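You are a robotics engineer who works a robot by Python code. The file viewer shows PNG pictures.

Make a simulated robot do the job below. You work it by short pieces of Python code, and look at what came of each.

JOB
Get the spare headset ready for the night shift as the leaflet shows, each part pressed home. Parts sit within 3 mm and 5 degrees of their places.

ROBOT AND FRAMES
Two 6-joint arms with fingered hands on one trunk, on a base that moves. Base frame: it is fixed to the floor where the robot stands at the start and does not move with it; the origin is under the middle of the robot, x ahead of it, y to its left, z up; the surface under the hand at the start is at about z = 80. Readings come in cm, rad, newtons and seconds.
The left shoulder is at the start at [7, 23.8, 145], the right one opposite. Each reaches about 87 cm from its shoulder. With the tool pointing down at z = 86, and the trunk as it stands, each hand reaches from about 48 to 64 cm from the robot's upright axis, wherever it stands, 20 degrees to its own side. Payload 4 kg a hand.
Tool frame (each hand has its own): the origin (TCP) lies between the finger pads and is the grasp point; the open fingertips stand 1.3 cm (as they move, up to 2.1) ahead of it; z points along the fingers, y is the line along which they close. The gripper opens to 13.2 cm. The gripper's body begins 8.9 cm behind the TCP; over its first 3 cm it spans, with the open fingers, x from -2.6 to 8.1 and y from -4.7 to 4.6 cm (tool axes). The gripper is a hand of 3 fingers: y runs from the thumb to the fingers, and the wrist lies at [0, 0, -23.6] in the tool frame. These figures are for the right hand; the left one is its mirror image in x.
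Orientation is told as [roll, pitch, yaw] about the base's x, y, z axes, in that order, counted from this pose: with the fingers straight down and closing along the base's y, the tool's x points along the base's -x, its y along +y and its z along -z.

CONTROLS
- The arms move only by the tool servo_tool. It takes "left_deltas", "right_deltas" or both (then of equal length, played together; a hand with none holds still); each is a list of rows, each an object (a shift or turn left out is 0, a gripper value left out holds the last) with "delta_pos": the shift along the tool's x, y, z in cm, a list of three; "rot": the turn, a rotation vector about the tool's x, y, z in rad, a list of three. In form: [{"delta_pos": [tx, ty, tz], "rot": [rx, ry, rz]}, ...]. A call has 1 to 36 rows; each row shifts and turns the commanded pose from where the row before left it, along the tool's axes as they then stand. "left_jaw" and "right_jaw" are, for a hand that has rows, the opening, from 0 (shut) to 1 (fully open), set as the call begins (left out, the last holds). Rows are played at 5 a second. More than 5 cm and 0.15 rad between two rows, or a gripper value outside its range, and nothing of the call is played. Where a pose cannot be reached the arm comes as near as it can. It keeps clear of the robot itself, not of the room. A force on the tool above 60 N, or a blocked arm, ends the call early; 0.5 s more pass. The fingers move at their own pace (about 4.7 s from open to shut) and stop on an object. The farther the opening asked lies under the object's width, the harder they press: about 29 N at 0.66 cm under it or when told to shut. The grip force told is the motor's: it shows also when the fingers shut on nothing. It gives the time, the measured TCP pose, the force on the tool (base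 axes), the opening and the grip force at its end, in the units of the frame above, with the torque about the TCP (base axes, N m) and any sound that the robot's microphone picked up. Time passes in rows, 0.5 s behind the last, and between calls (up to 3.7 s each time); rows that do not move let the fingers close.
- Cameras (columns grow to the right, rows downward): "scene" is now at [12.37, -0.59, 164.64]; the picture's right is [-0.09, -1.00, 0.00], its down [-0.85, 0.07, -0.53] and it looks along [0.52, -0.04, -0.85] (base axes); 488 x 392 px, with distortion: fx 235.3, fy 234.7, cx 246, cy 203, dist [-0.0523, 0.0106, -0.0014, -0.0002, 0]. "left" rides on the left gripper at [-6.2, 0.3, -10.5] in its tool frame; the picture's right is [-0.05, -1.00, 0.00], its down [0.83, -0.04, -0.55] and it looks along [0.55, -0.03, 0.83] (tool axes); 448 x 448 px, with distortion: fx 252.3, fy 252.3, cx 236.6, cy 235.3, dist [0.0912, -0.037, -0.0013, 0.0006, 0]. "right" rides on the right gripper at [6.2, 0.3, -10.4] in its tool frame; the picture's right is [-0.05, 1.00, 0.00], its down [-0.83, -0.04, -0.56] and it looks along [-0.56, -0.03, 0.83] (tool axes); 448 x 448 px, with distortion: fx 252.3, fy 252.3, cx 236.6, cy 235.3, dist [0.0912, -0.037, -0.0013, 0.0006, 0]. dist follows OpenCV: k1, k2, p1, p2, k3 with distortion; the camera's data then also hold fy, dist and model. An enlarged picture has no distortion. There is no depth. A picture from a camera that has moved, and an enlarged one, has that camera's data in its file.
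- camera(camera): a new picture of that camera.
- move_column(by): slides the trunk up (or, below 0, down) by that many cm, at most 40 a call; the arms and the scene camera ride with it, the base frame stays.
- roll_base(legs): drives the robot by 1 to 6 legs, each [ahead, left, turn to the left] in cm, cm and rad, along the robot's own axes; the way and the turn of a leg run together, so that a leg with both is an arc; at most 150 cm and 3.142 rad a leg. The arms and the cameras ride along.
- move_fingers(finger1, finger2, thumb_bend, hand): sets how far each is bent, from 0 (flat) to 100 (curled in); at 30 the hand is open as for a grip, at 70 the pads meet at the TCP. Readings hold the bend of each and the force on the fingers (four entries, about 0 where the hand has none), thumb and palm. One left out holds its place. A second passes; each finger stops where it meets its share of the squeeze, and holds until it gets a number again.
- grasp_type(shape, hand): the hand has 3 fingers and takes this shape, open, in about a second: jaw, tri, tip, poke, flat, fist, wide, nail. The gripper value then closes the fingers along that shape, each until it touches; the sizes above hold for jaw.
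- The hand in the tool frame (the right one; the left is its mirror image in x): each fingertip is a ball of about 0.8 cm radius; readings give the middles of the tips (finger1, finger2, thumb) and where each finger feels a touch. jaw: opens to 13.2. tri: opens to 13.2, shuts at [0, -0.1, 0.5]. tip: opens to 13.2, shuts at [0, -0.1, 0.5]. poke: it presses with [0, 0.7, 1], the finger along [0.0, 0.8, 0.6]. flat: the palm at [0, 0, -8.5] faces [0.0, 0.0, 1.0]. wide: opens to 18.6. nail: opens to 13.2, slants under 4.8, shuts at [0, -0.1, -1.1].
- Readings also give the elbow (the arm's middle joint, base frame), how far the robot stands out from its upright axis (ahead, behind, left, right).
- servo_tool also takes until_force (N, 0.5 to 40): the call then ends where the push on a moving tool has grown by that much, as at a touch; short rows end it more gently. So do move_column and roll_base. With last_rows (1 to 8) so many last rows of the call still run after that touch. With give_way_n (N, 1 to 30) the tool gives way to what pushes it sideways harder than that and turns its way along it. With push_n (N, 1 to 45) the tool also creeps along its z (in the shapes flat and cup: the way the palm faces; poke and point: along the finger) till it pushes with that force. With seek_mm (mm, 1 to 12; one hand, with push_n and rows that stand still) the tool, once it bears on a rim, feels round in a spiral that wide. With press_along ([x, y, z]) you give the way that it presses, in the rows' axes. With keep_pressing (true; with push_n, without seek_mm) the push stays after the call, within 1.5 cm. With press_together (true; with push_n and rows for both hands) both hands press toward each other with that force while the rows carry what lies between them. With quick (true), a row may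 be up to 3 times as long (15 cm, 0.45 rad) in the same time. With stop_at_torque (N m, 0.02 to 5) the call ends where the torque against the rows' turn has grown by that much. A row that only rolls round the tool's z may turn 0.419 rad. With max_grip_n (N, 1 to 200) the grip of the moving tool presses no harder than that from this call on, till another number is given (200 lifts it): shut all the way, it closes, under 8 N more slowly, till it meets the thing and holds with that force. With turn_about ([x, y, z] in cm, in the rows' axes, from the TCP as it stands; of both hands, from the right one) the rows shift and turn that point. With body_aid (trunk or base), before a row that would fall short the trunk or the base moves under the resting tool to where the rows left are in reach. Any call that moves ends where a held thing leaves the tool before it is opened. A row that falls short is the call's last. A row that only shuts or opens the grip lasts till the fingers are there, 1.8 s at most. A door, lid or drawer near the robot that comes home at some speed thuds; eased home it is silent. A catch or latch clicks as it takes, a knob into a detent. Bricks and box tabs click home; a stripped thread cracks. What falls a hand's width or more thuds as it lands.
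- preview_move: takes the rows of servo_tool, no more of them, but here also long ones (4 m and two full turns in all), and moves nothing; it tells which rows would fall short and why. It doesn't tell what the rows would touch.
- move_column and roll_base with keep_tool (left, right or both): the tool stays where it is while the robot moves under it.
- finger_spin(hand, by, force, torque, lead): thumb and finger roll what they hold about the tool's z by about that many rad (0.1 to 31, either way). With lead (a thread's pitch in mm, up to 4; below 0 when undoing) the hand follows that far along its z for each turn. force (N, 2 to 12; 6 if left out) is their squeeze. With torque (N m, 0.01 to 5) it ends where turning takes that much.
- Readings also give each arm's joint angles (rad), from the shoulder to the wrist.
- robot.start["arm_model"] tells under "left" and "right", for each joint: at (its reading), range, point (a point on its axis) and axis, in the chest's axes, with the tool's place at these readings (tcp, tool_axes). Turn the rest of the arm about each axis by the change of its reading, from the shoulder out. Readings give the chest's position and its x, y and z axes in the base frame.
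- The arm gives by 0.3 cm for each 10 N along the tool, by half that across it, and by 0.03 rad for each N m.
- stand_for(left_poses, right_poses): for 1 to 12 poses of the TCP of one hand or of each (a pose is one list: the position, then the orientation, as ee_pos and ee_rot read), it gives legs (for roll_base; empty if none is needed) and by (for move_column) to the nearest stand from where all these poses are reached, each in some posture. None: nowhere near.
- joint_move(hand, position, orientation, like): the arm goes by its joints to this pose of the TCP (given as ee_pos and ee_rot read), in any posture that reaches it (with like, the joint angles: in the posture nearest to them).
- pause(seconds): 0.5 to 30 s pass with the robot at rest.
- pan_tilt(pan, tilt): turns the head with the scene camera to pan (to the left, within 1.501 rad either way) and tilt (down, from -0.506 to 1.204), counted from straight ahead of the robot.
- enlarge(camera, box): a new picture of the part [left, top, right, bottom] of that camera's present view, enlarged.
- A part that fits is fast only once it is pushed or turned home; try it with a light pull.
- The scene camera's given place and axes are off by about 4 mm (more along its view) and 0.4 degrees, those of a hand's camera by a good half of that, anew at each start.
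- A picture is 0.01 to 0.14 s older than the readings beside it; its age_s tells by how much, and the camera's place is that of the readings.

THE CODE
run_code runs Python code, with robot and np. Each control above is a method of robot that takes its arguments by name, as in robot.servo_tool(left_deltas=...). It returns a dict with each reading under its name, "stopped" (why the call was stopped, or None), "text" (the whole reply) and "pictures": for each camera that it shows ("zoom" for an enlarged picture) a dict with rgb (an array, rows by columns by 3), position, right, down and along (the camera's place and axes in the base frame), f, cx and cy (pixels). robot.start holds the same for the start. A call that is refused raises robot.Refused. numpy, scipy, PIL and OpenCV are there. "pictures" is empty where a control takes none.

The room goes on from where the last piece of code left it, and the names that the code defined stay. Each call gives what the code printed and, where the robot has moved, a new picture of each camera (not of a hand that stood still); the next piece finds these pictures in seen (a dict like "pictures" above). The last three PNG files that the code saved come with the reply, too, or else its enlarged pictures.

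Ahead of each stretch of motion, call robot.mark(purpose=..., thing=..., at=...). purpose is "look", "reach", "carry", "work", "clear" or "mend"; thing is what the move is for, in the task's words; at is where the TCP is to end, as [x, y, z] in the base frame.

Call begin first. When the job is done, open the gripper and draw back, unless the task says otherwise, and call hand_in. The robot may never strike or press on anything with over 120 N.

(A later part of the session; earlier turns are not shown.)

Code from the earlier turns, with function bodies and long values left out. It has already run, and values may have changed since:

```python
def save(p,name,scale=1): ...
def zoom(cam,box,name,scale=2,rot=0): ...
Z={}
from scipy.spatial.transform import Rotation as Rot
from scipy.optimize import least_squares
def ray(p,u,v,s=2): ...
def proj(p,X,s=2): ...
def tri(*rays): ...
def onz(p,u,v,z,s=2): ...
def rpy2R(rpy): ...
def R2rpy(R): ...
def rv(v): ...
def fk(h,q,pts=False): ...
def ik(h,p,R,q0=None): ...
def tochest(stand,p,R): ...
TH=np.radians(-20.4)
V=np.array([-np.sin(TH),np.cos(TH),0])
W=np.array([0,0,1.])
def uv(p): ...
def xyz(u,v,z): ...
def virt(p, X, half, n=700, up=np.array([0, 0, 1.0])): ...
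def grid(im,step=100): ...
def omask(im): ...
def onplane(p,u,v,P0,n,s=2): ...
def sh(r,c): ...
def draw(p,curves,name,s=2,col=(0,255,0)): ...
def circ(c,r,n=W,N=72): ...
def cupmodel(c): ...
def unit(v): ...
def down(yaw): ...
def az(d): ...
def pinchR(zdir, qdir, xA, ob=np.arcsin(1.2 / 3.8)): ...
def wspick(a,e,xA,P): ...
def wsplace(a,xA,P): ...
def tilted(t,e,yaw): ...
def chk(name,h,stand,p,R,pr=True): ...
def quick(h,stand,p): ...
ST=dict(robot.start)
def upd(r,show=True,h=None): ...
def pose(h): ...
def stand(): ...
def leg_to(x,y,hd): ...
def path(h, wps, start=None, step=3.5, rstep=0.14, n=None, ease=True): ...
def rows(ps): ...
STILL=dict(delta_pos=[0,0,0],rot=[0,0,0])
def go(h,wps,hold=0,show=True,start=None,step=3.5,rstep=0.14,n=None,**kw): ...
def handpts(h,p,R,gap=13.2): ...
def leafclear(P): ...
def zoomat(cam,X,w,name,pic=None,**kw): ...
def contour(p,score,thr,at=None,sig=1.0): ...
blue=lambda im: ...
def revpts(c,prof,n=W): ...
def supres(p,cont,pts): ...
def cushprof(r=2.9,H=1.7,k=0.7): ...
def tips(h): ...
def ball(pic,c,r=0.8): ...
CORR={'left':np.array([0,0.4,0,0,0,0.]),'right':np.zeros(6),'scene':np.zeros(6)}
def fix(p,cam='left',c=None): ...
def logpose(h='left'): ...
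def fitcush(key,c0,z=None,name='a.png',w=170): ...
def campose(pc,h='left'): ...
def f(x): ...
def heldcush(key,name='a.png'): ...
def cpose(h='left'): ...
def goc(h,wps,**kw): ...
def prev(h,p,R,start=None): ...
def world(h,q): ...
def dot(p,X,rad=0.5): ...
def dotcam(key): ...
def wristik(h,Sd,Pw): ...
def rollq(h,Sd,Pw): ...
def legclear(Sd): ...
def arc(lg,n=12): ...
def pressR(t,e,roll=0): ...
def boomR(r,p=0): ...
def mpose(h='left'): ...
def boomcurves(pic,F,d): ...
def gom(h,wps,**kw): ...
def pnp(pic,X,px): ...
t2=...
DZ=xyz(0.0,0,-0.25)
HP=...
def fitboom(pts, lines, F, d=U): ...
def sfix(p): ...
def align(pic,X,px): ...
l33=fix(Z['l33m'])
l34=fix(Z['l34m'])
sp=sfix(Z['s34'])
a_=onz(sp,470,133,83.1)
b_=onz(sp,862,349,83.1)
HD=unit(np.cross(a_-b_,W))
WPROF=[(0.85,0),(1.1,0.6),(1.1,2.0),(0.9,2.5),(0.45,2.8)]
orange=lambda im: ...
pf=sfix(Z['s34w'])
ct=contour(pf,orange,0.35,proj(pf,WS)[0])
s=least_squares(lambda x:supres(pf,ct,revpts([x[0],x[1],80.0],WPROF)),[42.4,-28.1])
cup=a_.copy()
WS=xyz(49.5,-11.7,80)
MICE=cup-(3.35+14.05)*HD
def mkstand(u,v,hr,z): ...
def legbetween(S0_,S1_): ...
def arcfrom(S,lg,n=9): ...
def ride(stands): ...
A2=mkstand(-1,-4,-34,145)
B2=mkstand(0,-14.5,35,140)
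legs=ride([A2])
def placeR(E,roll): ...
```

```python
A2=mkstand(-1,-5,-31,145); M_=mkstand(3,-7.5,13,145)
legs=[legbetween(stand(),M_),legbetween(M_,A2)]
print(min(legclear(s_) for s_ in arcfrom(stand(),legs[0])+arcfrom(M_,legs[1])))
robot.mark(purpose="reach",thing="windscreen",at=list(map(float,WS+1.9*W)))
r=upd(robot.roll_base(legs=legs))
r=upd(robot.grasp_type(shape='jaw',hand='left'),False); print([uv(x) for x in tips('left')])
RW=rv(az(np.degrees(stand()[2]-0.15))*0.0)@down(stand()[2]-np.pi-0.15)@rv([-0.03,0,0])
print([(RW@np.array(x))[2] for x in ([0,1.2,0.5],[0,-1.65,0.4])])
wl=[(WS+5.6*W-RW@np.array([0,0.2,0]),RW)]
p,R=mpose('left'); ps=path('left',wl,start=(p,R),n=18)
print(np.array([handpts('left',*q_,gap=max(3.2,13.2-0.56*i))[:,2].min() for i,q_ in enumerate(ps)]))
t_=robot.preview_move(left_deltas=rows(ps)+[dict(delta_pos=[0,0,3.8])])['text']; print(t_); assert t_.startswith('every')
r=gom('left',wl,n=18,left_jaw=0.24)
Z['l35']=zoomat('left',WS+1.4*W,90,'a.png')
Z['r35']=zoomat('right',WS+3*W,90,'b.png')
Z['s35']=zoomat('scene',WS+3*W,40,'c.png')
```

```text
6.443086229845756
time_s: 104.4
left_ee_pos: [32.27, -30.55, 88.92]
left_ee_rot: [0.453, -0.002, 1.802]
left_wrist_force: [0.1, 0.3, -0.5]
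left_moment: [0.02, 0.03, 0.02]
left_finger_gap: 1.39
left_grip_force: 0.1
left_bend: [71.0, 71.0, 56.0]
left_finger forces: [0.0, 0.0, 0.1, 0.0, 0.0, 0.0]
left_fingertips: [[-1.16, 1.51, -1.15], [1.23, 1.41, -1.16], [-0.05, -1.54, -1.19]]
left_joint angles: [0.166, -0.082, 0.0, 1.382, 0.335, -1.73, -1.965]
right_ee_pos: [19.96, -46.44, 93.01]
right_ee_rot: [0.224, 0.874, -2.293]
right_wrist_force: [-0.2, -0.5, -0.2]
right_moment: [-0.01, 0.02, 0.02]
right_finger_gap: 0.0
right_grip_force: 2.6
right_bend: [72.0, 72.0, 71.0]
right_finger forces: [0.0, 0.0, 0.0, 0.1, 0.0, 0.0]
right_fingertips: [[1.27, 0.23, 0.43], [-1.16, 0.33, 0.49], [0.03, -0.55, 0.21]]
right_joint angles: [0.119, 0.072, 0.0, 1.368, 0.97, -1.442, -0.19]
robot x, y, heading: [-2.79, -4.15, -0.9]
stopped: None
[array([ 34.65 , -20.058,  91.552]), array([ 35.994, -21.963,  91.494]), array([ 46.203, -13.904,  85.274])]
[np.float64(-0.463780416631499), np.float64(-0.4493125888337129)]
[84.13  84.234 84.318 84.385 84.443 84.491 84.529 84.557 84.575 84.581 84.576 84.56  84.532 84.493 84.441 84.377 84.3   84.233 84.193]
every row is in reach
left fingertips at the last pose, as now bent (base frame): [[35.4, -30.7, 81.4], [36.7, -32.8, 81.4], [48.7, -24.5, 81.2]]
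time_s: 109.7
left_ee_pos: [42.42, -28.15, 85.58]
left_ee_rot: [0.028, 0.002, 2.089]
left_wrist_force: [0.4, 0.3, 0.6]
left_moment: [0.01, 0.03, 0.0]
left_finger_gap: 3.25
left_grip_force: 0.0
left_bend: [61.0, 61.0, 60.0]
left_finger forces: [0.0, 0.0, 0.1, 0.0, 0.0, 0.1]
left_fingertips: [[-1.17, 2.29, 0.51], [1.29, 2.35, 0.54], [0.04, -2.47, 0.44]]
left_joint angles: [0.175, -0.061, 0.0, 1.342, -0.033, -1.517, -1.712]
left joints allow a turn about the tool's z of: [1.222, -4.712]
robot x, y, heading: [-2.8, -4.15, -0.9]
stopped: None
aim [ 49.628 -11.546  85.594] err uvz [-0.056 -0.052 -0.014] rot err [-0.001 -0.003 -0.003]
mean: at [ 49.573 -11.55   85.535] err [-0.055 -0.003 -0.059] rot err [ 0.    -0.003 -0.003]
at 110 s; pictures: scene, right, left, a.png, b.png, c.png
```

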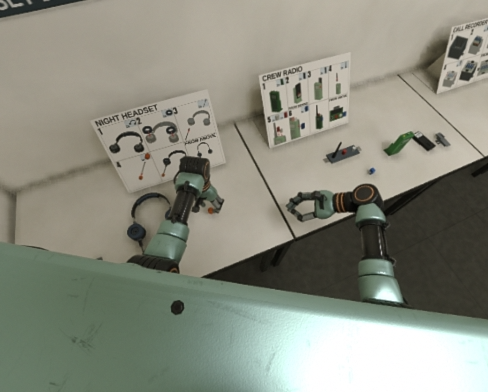

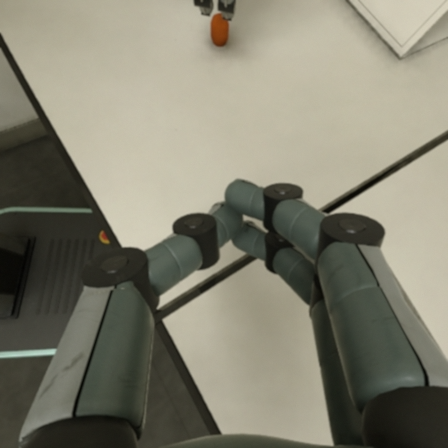

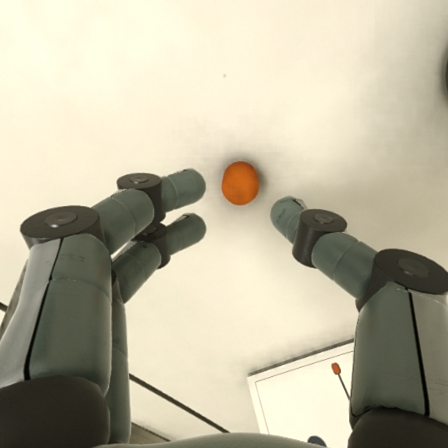

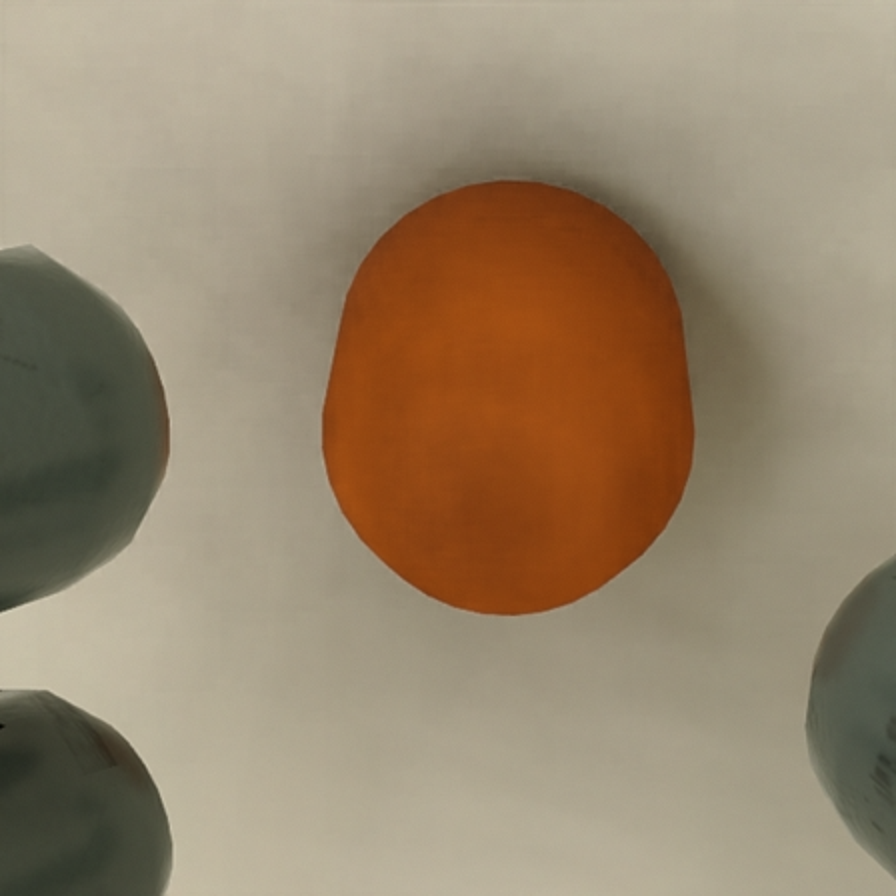

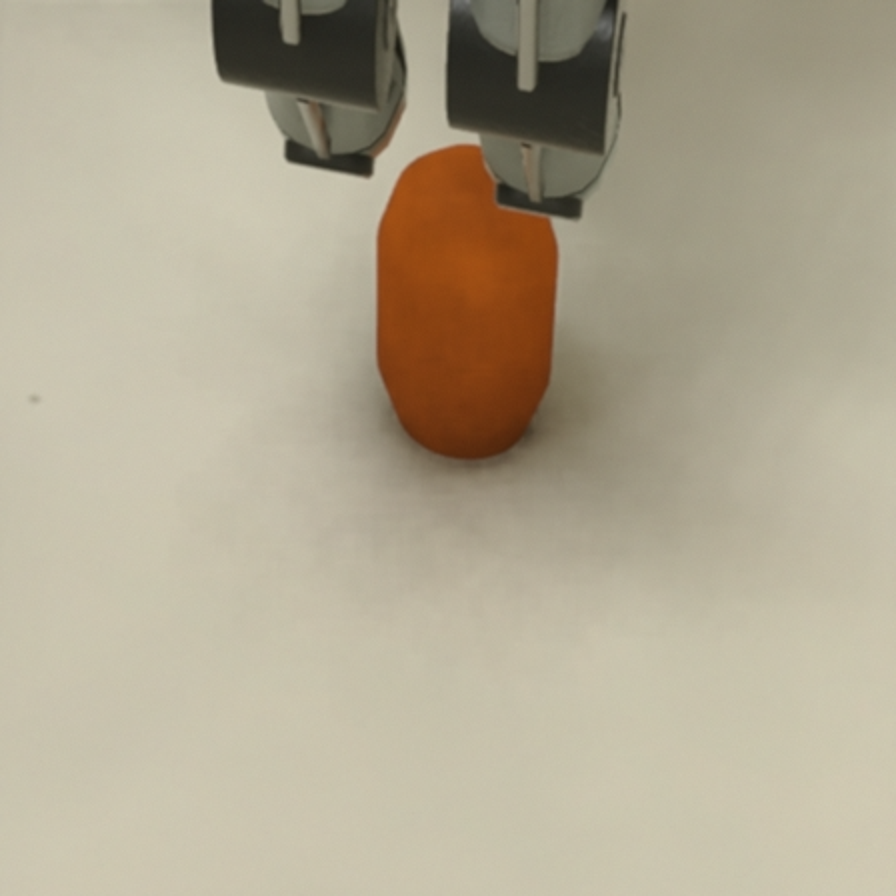

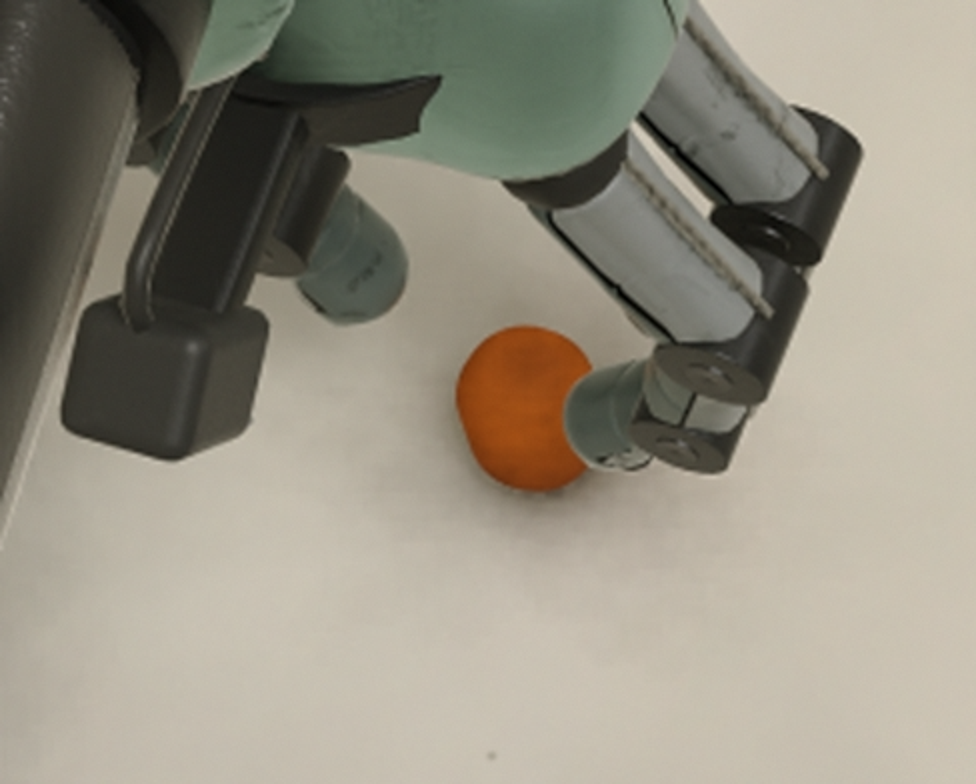

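```python
CORR['left'][1]-=0.08
def fitws(key,c0):
    pf=fix(Z[key]); ct=contour(Z[key],orange,0.4)
    s=least_squares(lambda x:np.r_[supres(pf,ct,revpts(x,WPROF)),0.3*(x[2]-80)],c0,loss='soft_l1',f_scale=0.02); print(uv(s.x),np.std(s.fun)); return s.x
c=fitws('l35',WS); p,R=campose(Z['l35']); d=R.T@(c+1.45*W-p)-np.array([0,0.155,0.46]); print(d)
assert np.hypot(d[0],d[1])<0.8
rs=[dict(delta_pos=[float(d[0]*a),float(d[1]*a),float(d[2]*b)]) for a,b in ((0.45,0.12),(0.45,0.25),(0.1,0.28),(0,0.23),(0,0.12))]
r=upd(robot.servo_tool(left_deltas=rs),h='left'); logpose()
Z['l36']=zoom('left',[165,135,315,285],'a.png'); c=fitws('l36',c); p,R=campose(Z['l36']); d=R.T@(c+1.45*W-p)-np.array([0,0.155,0.46]); print(d,uv(mpose()[0]))
pf=fix(Z['l36']); draw(pf,[circ(c+h*W,r_) for r_,h in WPROF]+[ball(pf,p+R@np.array(x)) for x in ([-1.2,2.33,0.5],[1.2,2.33,0.5],[0,-2.48,0.42])],'a.png')
Z['r36']=zoomat('right',WS+2*W,90,'b.png')
```

```text
[ 49.669 -11.454  80.127] 0.005932267026700855
[ 0.04  -0.357  3.448]
time_s: 111.0
left_ee_pos: [42.71, -27.98, 82.26]
left_ee_rot: [0.028, 0.002, 2.087]
left_wrist_force: [0.5, 0.2, -0.2]
left_moment: [-0.02, 0.03, 0.02]
left_finger_gap: 3.25
left_grip_force: 0.0
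left_bend: [61.0, 61.0, 60.0]
left_finger forces: [0.1, 0.1, 0.0, 0.1, 0.0, 0.0]
left_fingertips: [[-1.17, 2.29, 0.51], [1.29, 2.35, 0.54], [0.04, -2.47, 0.44]]
left_joint angles: [0.201, -0.047, 0.0, 1.201, -0.019, -1.401, -1.712]
left joints allow a turn about the tool's z of: [1.222, -4.712]
robot x, y, heading: [-2.8, -4.15, -0.9]
stopped: None
[ 49.573 -11.494  80.216] 0.009645615855673518
[0.011 0.089 0.093] [ 49.757 -11.313  82.236]
at 111 s; pictures: scene, left, a.png, b.png
```

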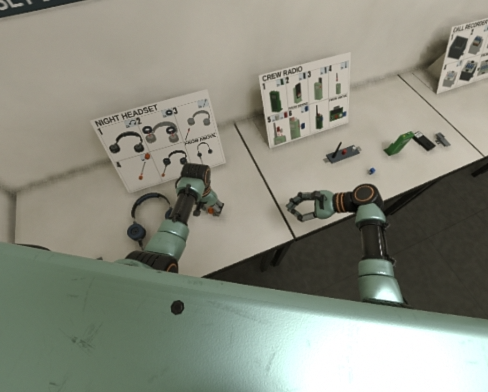

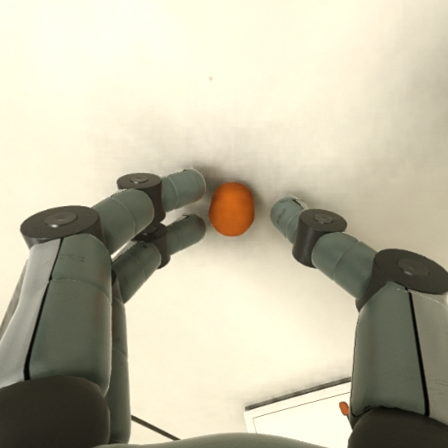

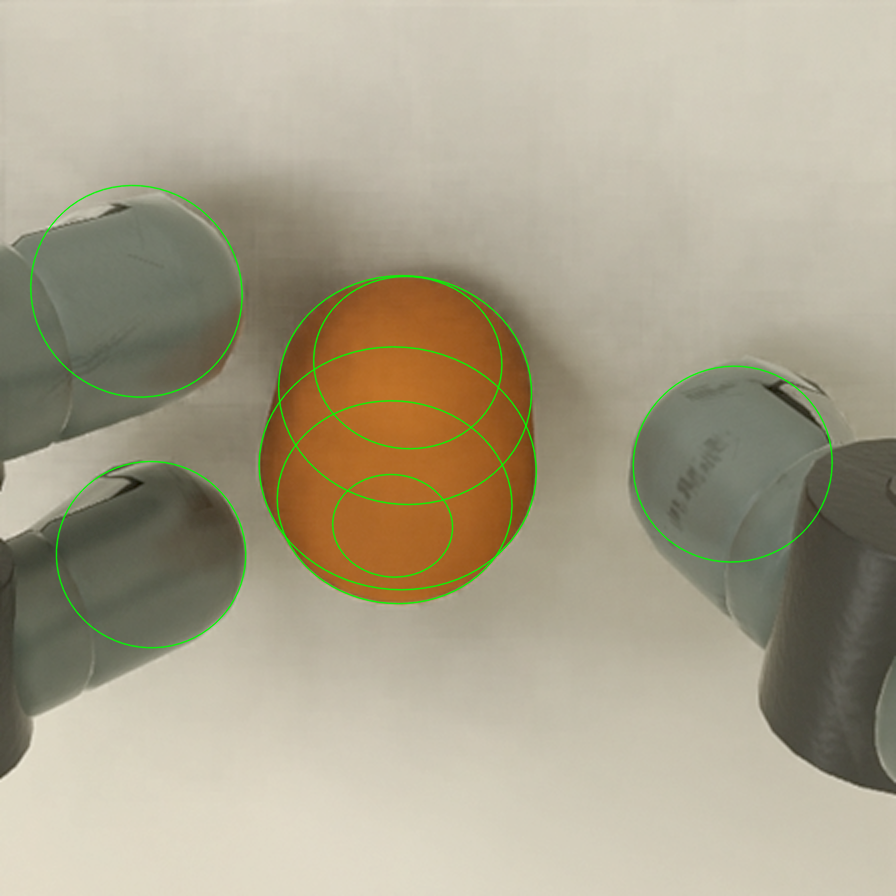

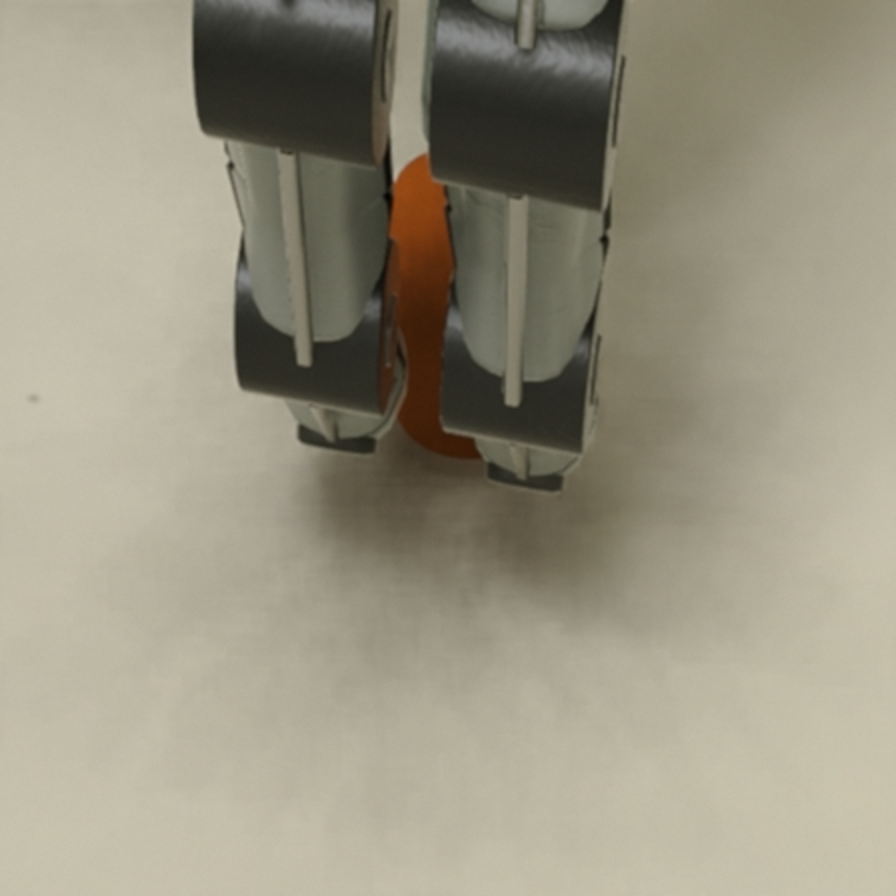

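```python
r=upd(robot.servo_tool(left_deltas=[dict(delta_pos=[0,0.08,0.22])]+[STILL]*6,left_jaw=0.0,max_grip_n=7.5),h='left'); logpose()
def heldws(key,x0=(0,0.15,1.9,0,0),name='a.png'):
    pf=fix(Z[key]); p,R=campose(Z[key]); ct=contour(Z[key],orange,0.4)
    def g(x): return supres(pf,ct,revpts(p+R@x[:3],WPROF,R@np.array([x[3],x[4],-1])))
    s=least_squares(g,list(x0),loss='cauchy',f_scale=0.012); x=s.x; print('held mouth in tool',x[:3],'tilt deg',np.degrees(x[3:]),np.median(np.abs(s.fun))); n=R@unit([x[3],x[4],-1])
    draw(pf,[circ(p+R@x[:3]+h*n,r_,n) for r_,h in WPROF],name); return x
Z['l37']=zoom('left',[175,148,295,268],'a.png'); wx=heldws('l37')
```

```text
time_s: 112.5
left_ee_pos: [42.67, -28.01, 82.09]
left_ee_rot: [0.028, 0.003, 2.087]
left_wrist_force: [-0.2, 1.3, 0.3]
left_mean force: [-0.2, 0.32, 0.18]
left_moment: [0.0, 0.03, 0.0]
left_finger_gap: 1.44
left_grip_force: 8.0
left_bend: [66.0, 67.0, 65.0]
left_finger forces: [3.0, 2.7, 0.1, 0.1, 5.7, 0.0]
left_fingertips: [[-1.16, 1.46, 0.5], [1.23, 1.32, 0.54], [0.06, -1.55, 0.41]]
left_touch: [[-0.8, 0.99, 0.35], [0.73, 0.91, 0.5], [0.01, -0.94, 0.34]]
left_joint angles: [0.202, -0.049, 0.0, 1.192, -0.023, -1.396, -1.71]
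left joints allow a turn about the tool's z of: [1.222, -4.712]
robot x, y, heading: [-2.8, -4.15, -0.9]
stopped: None
held mouth in tool [-0.192  0.046  1.628] tilt deg [-2.178  2.886] 0.0038943061937534865
at 113 s; pictures: scene, left, a.png
```

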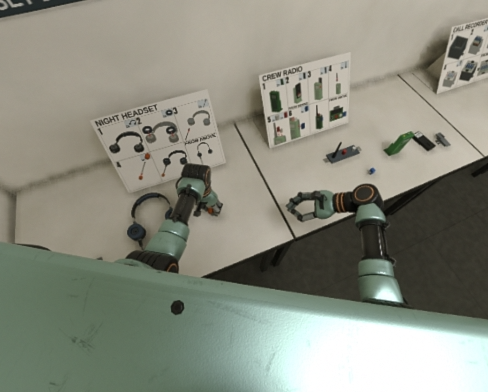

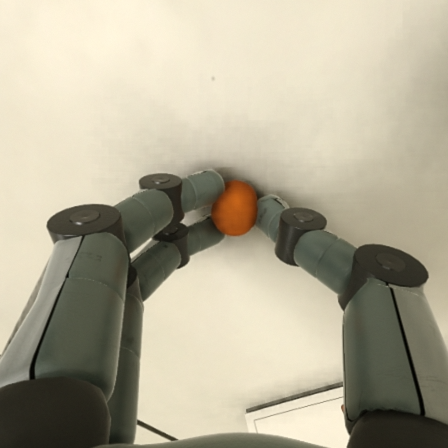

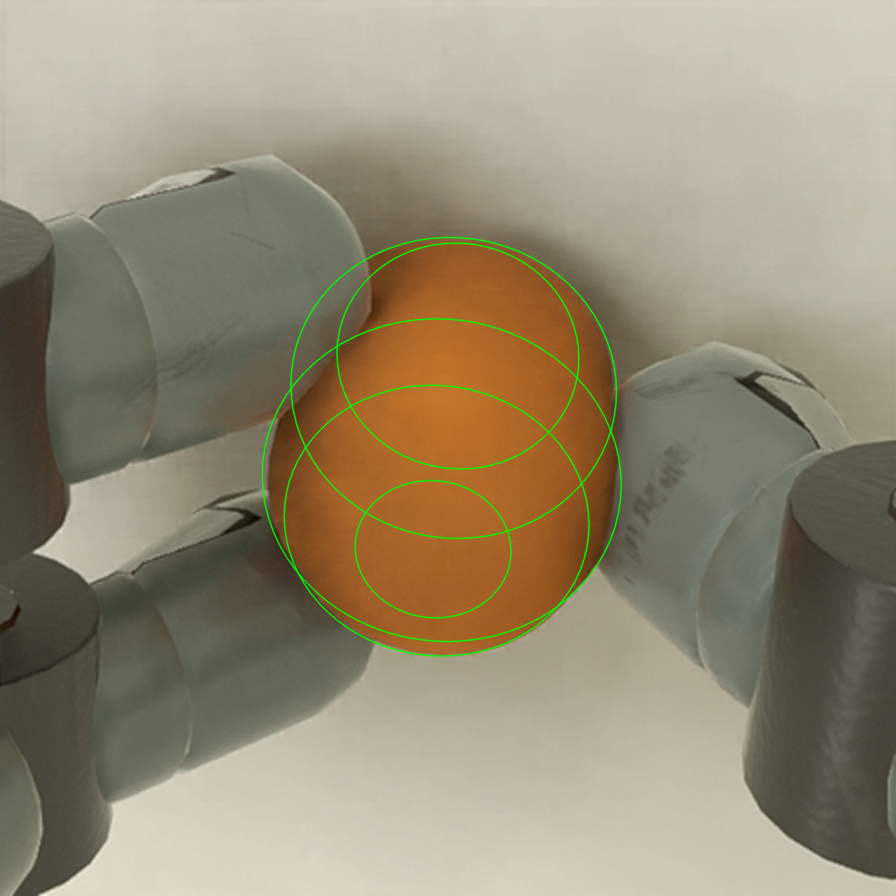

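```python
RPL=placeR(3,12)
qg,e,mg=ik('left',*tochest(B2,MICE-5.5*HD+4*W,RPL),q0=[-0.3,-0.07,0,1.1,2.3,-0.9,-1.3]); print(qg,e,mg)
q0=np.array(ST['left_joint angles']); p,R=mpose('left'); pw,Rw=world('left',q0)
C=Rot.from_matrix(np.array(ST['chest axes']).T).as_matrix()
q1,e,_=ik('left',C.T@(pw+4*W-np.array(ST['chest position'])),C.T@Rw,q0); print(q1,e)
def jpath(n):
    ps=[world('left',q0+(q1-q0)*t) for t in (0,0.15,0.45,0.75)]
    w=np.ones(n); w[0]=w[-1]=0.45; w[1]=w[-2]=0.8; T=np.cumsum(w)/w.sum()
    return ps+[world('left',q1+(qg-q1)*t) for t in T]
n=12
while max(np.linalg.norm(x['rot']) for x in rows(jpath(n)))>0.145: n+=1
ps=jpath(n); print(n); pr_=pose('right')[0]
for q_ in ps[::2]: print(uv(q_[0]),uv(q_[1][:,2]),round(np.linalg.norm(q_[0]-pr_),1))
print(robot.preview_move(left_deltas=rows(ps))['text'])
```

```text
[-0.404 -0.073  0.     1.315  2.244 -0.779 -1.166] 4.6988232587627625e-14 [0.748 0.097 1.199 0.618 1.229 1.836]
[ 0.174 -0.055  0.     1.357 -0.029 -1.533 -1.713] 1.4270590221320108e-14
23
[ 49.691 -11.241  82.191] [-0.014 -0.021 -1.   ] 31.2
[ 49.75  -11.286  83.973] [-0.014 -0.021 -1.   ] 30.6
[ 48.773 -12.031  85.74 ] [-0.037 -0.063 -0.997] 29.1
[ 45.155 -15.11   84.526] [-0.124 -0.23  -0.965] 25.2
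[ 41.438 -18.276  84.212] [-0.203 -0.408 -0.89 ] 21.3
[ 38.292 -21.032  84.821] [-0.254 -0.57  -0.781] 17.8
[ 35.911 -23.241  86.11 ] [-0.268 -0.712 -0.649] 14.9
[ 34.4   -24.787  87.787] [-0.242 -0.828 -0.505] 12.8
[ 33.762 -25.581  89.542] [-0.176 -0.914 -0.364] 11.4
[ 33.905 -25.564  91.078] [-0.073 -0.968 -0.239] 11.1
[ 34.645 -24.713  92.137] [ 0.057 -0.989 -0.14 ] 11.7
[ 35.732 -23.046  92.529] [ 0.205 -0.976 -0.075] 13.4
[ 36.876 -20.622  92.147] [ 0.358 -0.932 -0.05 ] 16.0
[ 37.484 -18.765  91.503] [ 0.45  -0.891 -0.054] 17.9
every row is in reach
left fingertips at the last pose, as now bent (base frame): [[29.9, -31.3, 92.8], [30.2, -31.1, 90.4], [27.1, -31.4, 91.0]]
at 113 s; pictures: scene
```

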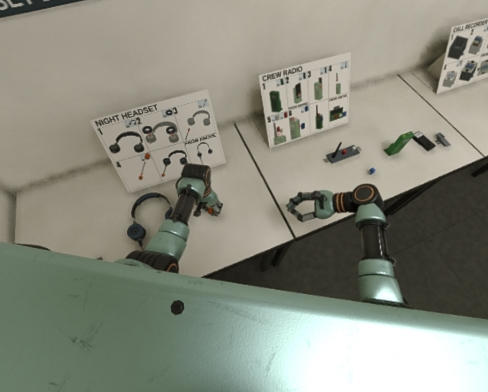

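```python
pg,Rg=world('left',qg); Rm=world('left',(q1+qg)/2)[1]
ps=path('left',[(pw+2*W,Rw),((pw+pg)/2+2.2*W+1.5*(-V),Rm),(pg,Rg)],start=(pw,Rw),step=1.5)
qq=q0; Q=[]
for q_ in ps:
    qq,e,mg=ik('left',C.T@(q_[0]-np.array(ST['chest position'])),C.T@q_[1],qq); Q.append(qq)
Q=np.array(Q); print(len(ps),np.abs(np.diff(Q,axis=0)).max(0),Q.min(0),Q.max(0),Q[-1])
print(np.array([handpts('left',*q_,gap=1.5)[:,2].min() for q_ in ps]))
t_=robot.preview_move(left_deltas=rows(ps))['text']; print(t_)
assert t_.startswith('every') and np.abs(np.diff(Q,axis=0)).max()<0.3
robot.mark(purpose="carry",thing="windscreen",at=list(map(float,MICE-2.5*HD)))
r=upd(robot.servo_tool(left_deltas=rows(ps),max_grip_n=11),h='left'); logpose()
Z['l38']=zoom('left',[175,148,295,268],'a.png'); wx=heldws('l38'); p,R=mpose()
Z['r38']=zoomat('right',p,110,'b.png'); Z['s38']=zoomat('scene',p,40,'c.png')
```

```text
23 [0.042 0.057 0.    0.05  0.173 0.051 0.055] [-0.404 -0.073  0.     1.192 -0.026 -1.503 -1.712] [ 0.202  0.208  0.     1.316  2.244 -0.779 -1.166] [-0.404 -0.073  0.     1.315  2.244 -0.779 -1.166]
[80.821 81.597 82.766 83.347 83.83  84.21  84.523 84.785 85.014 85.226 85.436 85.66  85.768 85.618 85.561 85.6   85.736 85.76  85.291 85.097 85.184 85.454
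 85.682]
every row is in reach
left fingertips at the last pose, as now bent (base frame): [[29.9, -31.3, 92.8], [30.1, -31.2, 90.4], [27.1, -31.4, 91.0]]
time_s: 117.4
left_ee_pos: [28.63, -30.89, 91.35]
left_ee_rot: [1.313, -1.363, -2.772]
left_wrist_force: [-0.1, -0.2, 0.2]
left_moment: [-0.03, 0.01, 0.01]
left_finger_gap: 1.34
left_grip_force: 10.9
left_bend: [66.0, 67.0, 66.0]
left_finger forces: [5.1, 4.6, 0.1, 0.0, 9.5, 0.0]
left_fingertips: [[-1.23, 1.36, 0.52], [1.23, 1.32, 0.54], [0.01, -1.48, 0.32]]
left_touch: [[-0.76, 1.0, 0.4], [0.65, 0.9, 0.5], [-0.06, -0.92, 0.34]]
left_joint angles: [-0.4, -0.077, 0.0, 1.309, 2.251, -0.778, -1.169]
left joints allow a turn about the tool's z of: [1.745, -4.189]
robot x, y, heading: [-2.8, -4.15, -0.9]
stopped: None
held mouth in tool [-0.298  0.076  1.099] tilt deg [-9.225  2.656] 0.008271924375014287
at 117 s; pictures: scene, left, a.png, b.png, c.png
```

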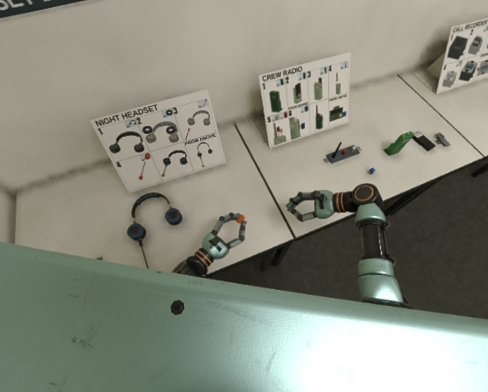

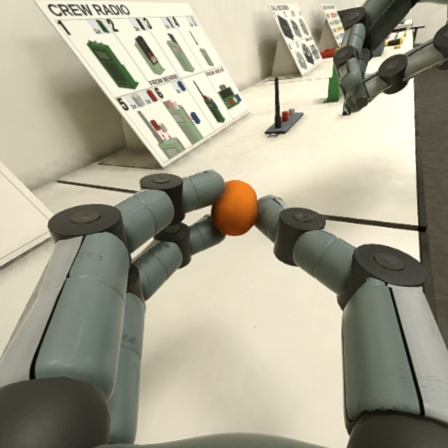

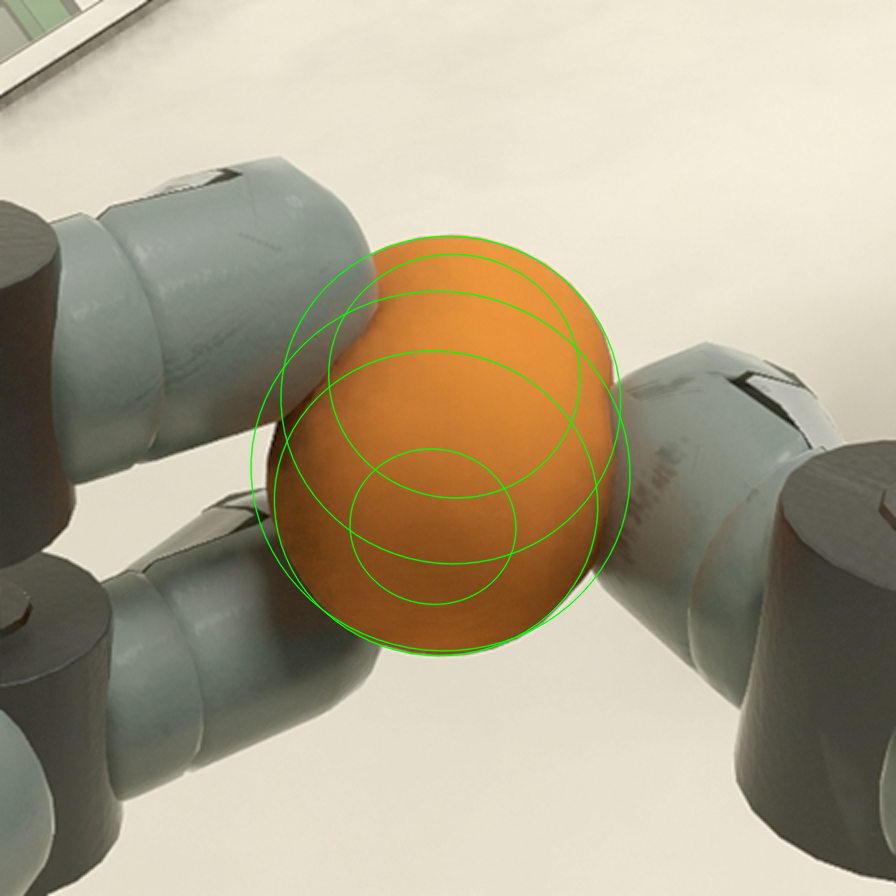

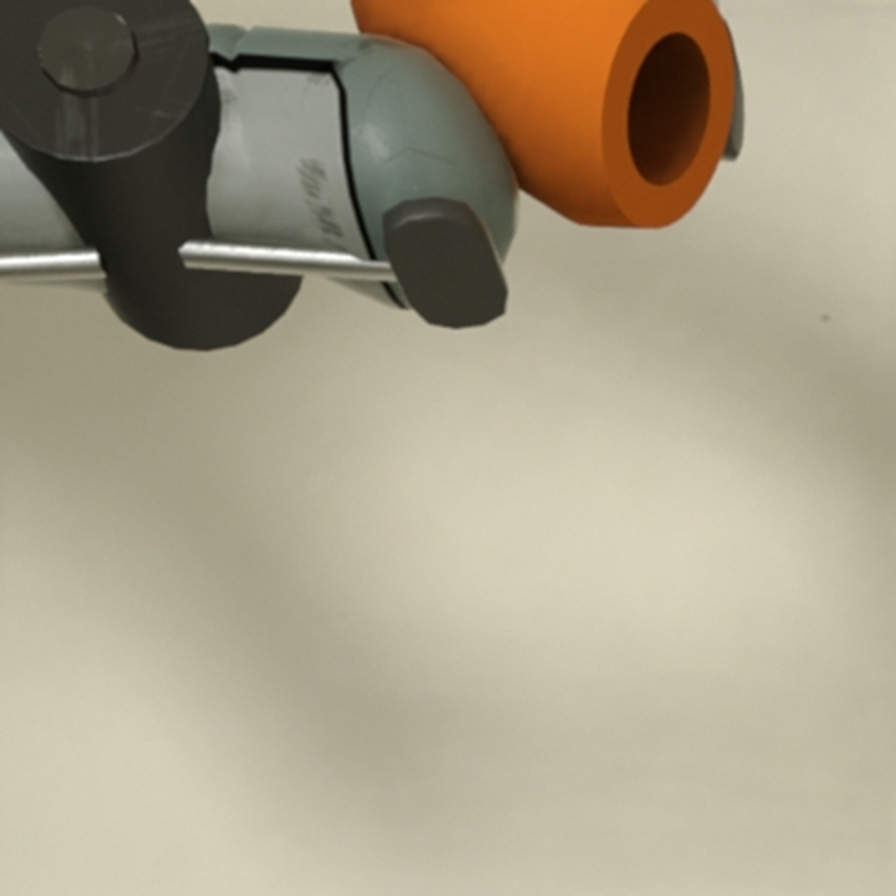

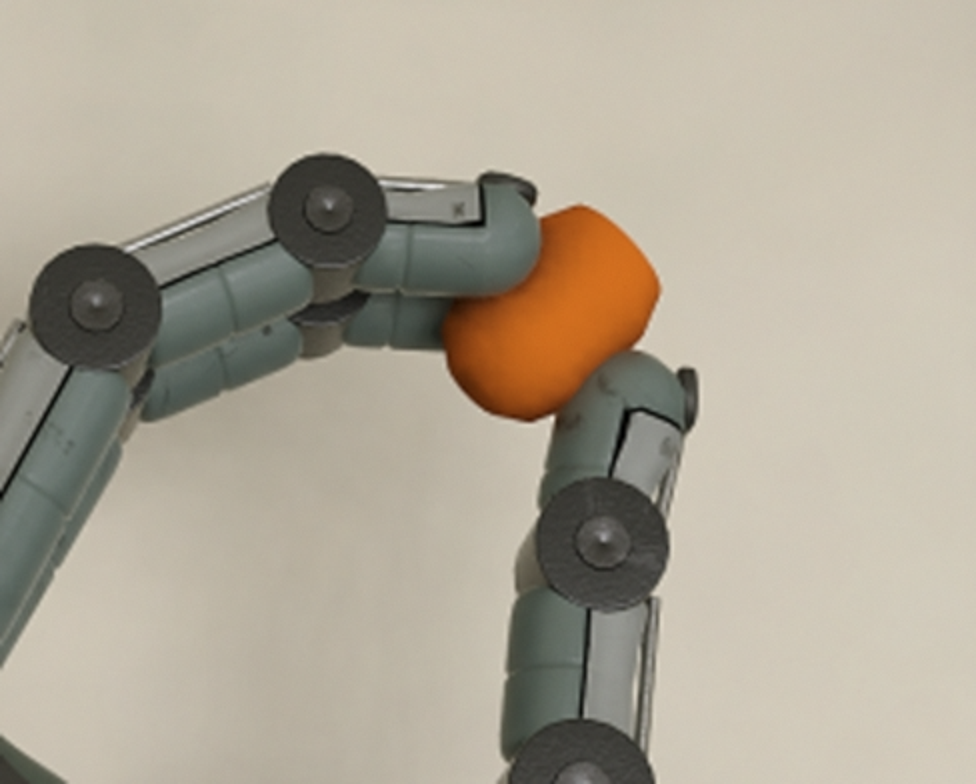

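```python
legs=ride([B2]); print(legs)
r=upd(robot.roll_base(legs=legs),False); print(r['stopped'],stand(),B2,uv(pose('left')[0]),uv(pose('right')[0]))
assert r['stopped'] is None
r=upd(robot.move_column(by=-5))
print(uv(pose('left')[0]),uv(pose('right')[0]),ST['chest position'])
Z['s39']=zoomat('scene',xyz(43,11,83),100,'c.png')
```

```text
[ 37.602 -18.973  91.35 ] [ 34.762 -36.438  93.06 ] 35.6 16.2
[ 38.748 -14.437  91.35 ] [ 38.45  -32.129  93.06 ] 31.3 14.9
[39.23  -9.783 91.35 ] [ 41.48  -27.334  93.06 ] 27.5 12.9
[39.037 -5.108 91.35 ] [ 43.788 -22.153  93.06 ] 25.1 10.6
[38.174 -0.51  91.35 ] [ 45.327 -16.694  93.06 ] 23.0 8.6
[36.658  3.916 91.35 ] [ 46.065 -11.07   93.06 ] 21.7 7.3
[34.521  8.079 91.35 ] [45.987 -5.399 93.06 ] 21.3 6.7
[31.808 11.89  91.35 ] [45.093  0.202 93.06 ] 20.7 7.2
[28.574 15.272 91.35 ] [43.403  5.616 93.06 ] 20.1 8.2
[[0.9043087893506397, -10.227178113541385, 1.1548180707911722]]
None (-5.38, -13.7, 0.218, 144.96) (np.float64(-5.05429468616632), np.float64(-13.590588847632427), np.float64(0.2548180707911721), 140) [29.453 13.898 91.31 ] [43.92   3.744 93.19 ]
time_s: 121.6
left_ee_pos: [32.41, 2.89, 86.49]
left_ee_rot: [1.317, -1.361, -1.658]
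left_wrist_force: [-0.4, 0.3, 0.2]
left_moment: [0.0, 0.03, 0.0]
left_finger_gap: 1.34
left_grip_force: 11.2
left_bend: [66.0, 67.0, 66.0]
left_finger forces: [5.1, 4.5, 0.0, 0.0, 9.4, 0.0]
left_fingertips: [[-1.23, 1.36, 0.52], [1.23, 1.32, 0.54], [0.01, -1.48, 0.32]]
left_touch: [[-0.83, 0.95, 0.44], [0.71, 0.95, 0.52], [0.03, -0.89, 0.29]]
left_joint angles: [-0.401, -0.077, 0.0, 1.312, 2.248, -0.777, -1.166]
right_ee_pos: [42.41, -11.77, 88.1]
right_ee_rot: [0.223, 0.874, -1.176]
right_wrist_force: [0.0, 0.7, 0.6]
right_moment: [0.04, -0.02, -0.01]
right_finger_gap: 0.0
right_grip_force: 3.2
right_bend: [72.0, 72.0, 71.0]
right_finger forces: [0.0, 0.1, 0.1, 0.0, 0.0, 0.1]
right_fingertips: [[1.27, 0.23, 0.43], [-1.16, 0.33, 0.49], [0.03, -0.55, 0.21]]
right_joint angles: [0.12, 0.072, 0.0, 1.368, 0.97, -1.443, -0.188]
robot x, y, heading: [-5.38, -13.69, 0.217]
stopped: None
[29.37  14.006 86.49 ] [43.853  3.751 88.1  ] [-5.13, -13.76, 139.92]
at 122 s; pictures: scene, right, left, c.png
```

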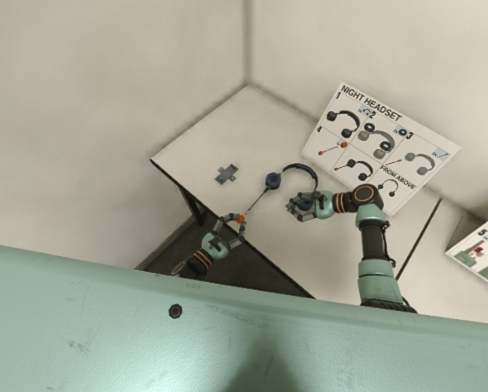

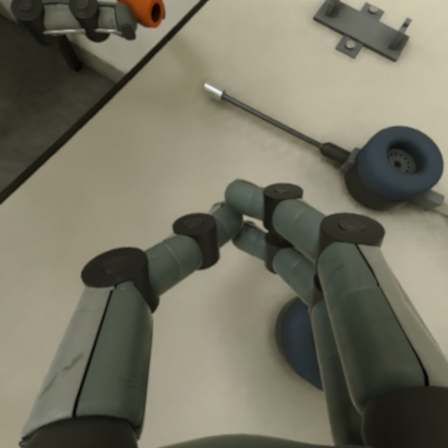

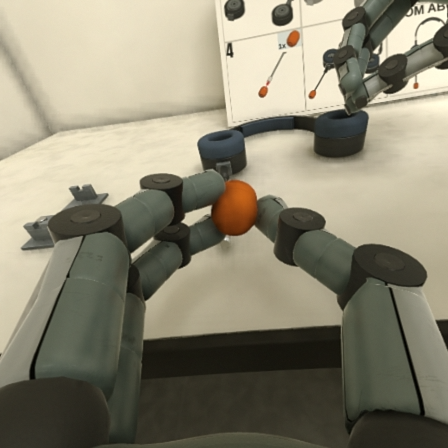

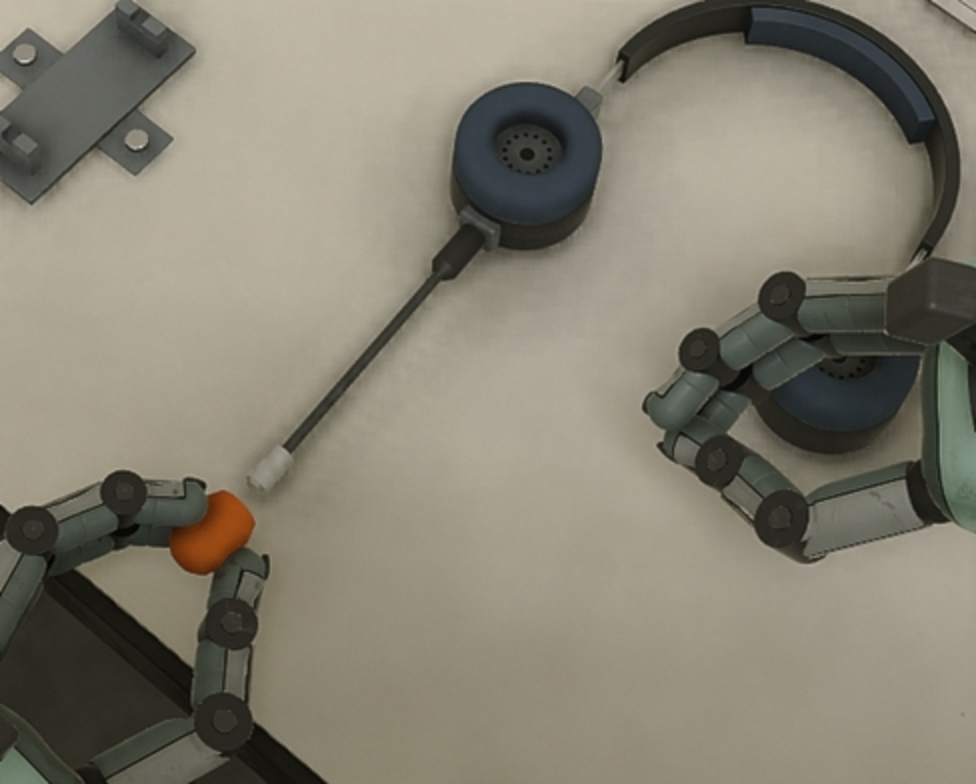

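```python
s39=Z['s39']; o=[HP['scr2']-onz(s39,136,140,HP['scr2'][2]),HP['scr1']-onz(s39,23,54,HP['scr1'][2]),HP['c4']-onz(s39,136,175,HP['c4'][2]),HP['c3']-onz(s39,174,138,HP['c3'][2])]; print([uv(x) for x in o]); SO=np.mean(o,0)
sp=sfix(s39); cup=onz(sp,527,154,83.1); mb=onz(sp,283,454,81.28); print(uv(cup),uv(mb),uv(unit((cup-mb)*[1,1,0])))
Z['r39']=zoomat('right',cup,110,'b.png'); Z['r39m']=zoom('right',[110,0,260,150],'a.png')
# right camera's mount error, from the earlier fit on the holder
M=np.stack([Z['r17'][k] for k in('right','down','along')],1); CORR['right'][:3]=M.T@(t2+DZ); print(CORR['right'])
print('by right',uv(onz(fix(seen['right'],'right'),400,163,83.1,1)))
def holdR(t,e):
    f=lambda rl:(pressR(t,e,rl)@(np.array([-1.2,3.3,0.5])-np.array([0,-3.4,0.35])))[2]
    from scipy.optimize import brentq
    return pressR(t,e,brentq(f,-40,10))
S=stand()
for t,e in ((38,85),(42,85),(42,78),(45,80),(45,90)):
    R=holdR(t,e); P=cup+0.35*W-R@np.array([-0.6,-0.05,0.42]); print(t,e,uv(R@np.array([-1.2,6.7,0.15])))
    chk('hold','right',S,P,R); chk('up','right',S,P+3*W,R)
for k in (-3,1): print(ik('left',*tochest(S,MICE+k*HD,RPL),q0=qg))
```

```text
[array([-0.804, -0.065,  0.   ]), array([-0.778, -0.147,  0.   ]), array([-0.851, -0.012,  0.   ]), array([-0.893, -0.064,  0.   ])]
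[51.369 16.694 83.1  ] [35.67  15.817 81.28 ] [0.998 0.056 0.   ]
[-0.084 -0.162 -0.108  0.     0.     0.   ]
by right [51.526 17.112 83.1  ]
38 85 [6.495 2.042 0.   ]
hold      right  [ 0.582 -0.142  0.     0.669  0.57  -1.071 -0.069] err 0.00 margin 0.03 1
up        right  [ 0.526 -0.152  0.     0.862  0.523 -1.187  0.011] err 0.00 margin 0.02 1
42 85 [ 6.501  2.023 -0.   ]
hold      right  [ 0.578 -0.12   0.     0.646  0.68  -1.051 -0.139] err 0.00 margin 0.05 1
up        right  [ 0.515 -0.129  0.     0.85   0.625 -1.163 -0.042] err 0.00 margin 0.04 1
42 78 [ 6.699  1.216 -0.   ]
hold      right  [ 0.482 -0.139  0.     0.8    0.622 -1.014  0.005] err 0.00 margin 0.03 1
up        right  [ 0.437 -0.149  0.     0.968  0.571 -1.116  0.086] err 0.00 margin 0.02 1
45 80 [ 6.655  1.437 -0.   ]
hold      right  [ 0.502 -0.117  0.     0.743  0.726 -1.009 -0.093] err 0.00 margin 0.05 1
up        right  [ 0.449 -0.125  0.     0.927  0.667 -1.109  0.005] err 0.00 margin 0.04 1
45 90 [ 6.304  2.571 -0.   ]
hold      right  [ 0.695 -0.094  0.     0.413  0.816 -1.039 -0.335] err 0.00 margin 0.08 1
up        right  [ 0.583 -0.101  0.     0.715  0.736 -1.176 -0.186] err 0.00 margin 0.07 1
(array([-0.253, -0.07 ,  0.   ,  1.033,  2.392, -0.842, -1.336]), np.float64(3.295417667871247e-14), array([0.899, 0.1  , 0.999, 0.47 , 1.165, 1.666]))
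(array([-0.152, -0.105,  0.   ,  0.941,  2.381, -0.818, -1.354]), np.float64(4.57279120119636e-14), array([1.   , 0.065, 0.906, 0.481, 1.19 , 1.648]))
at 122 s; pictures: b.png, a.png
```

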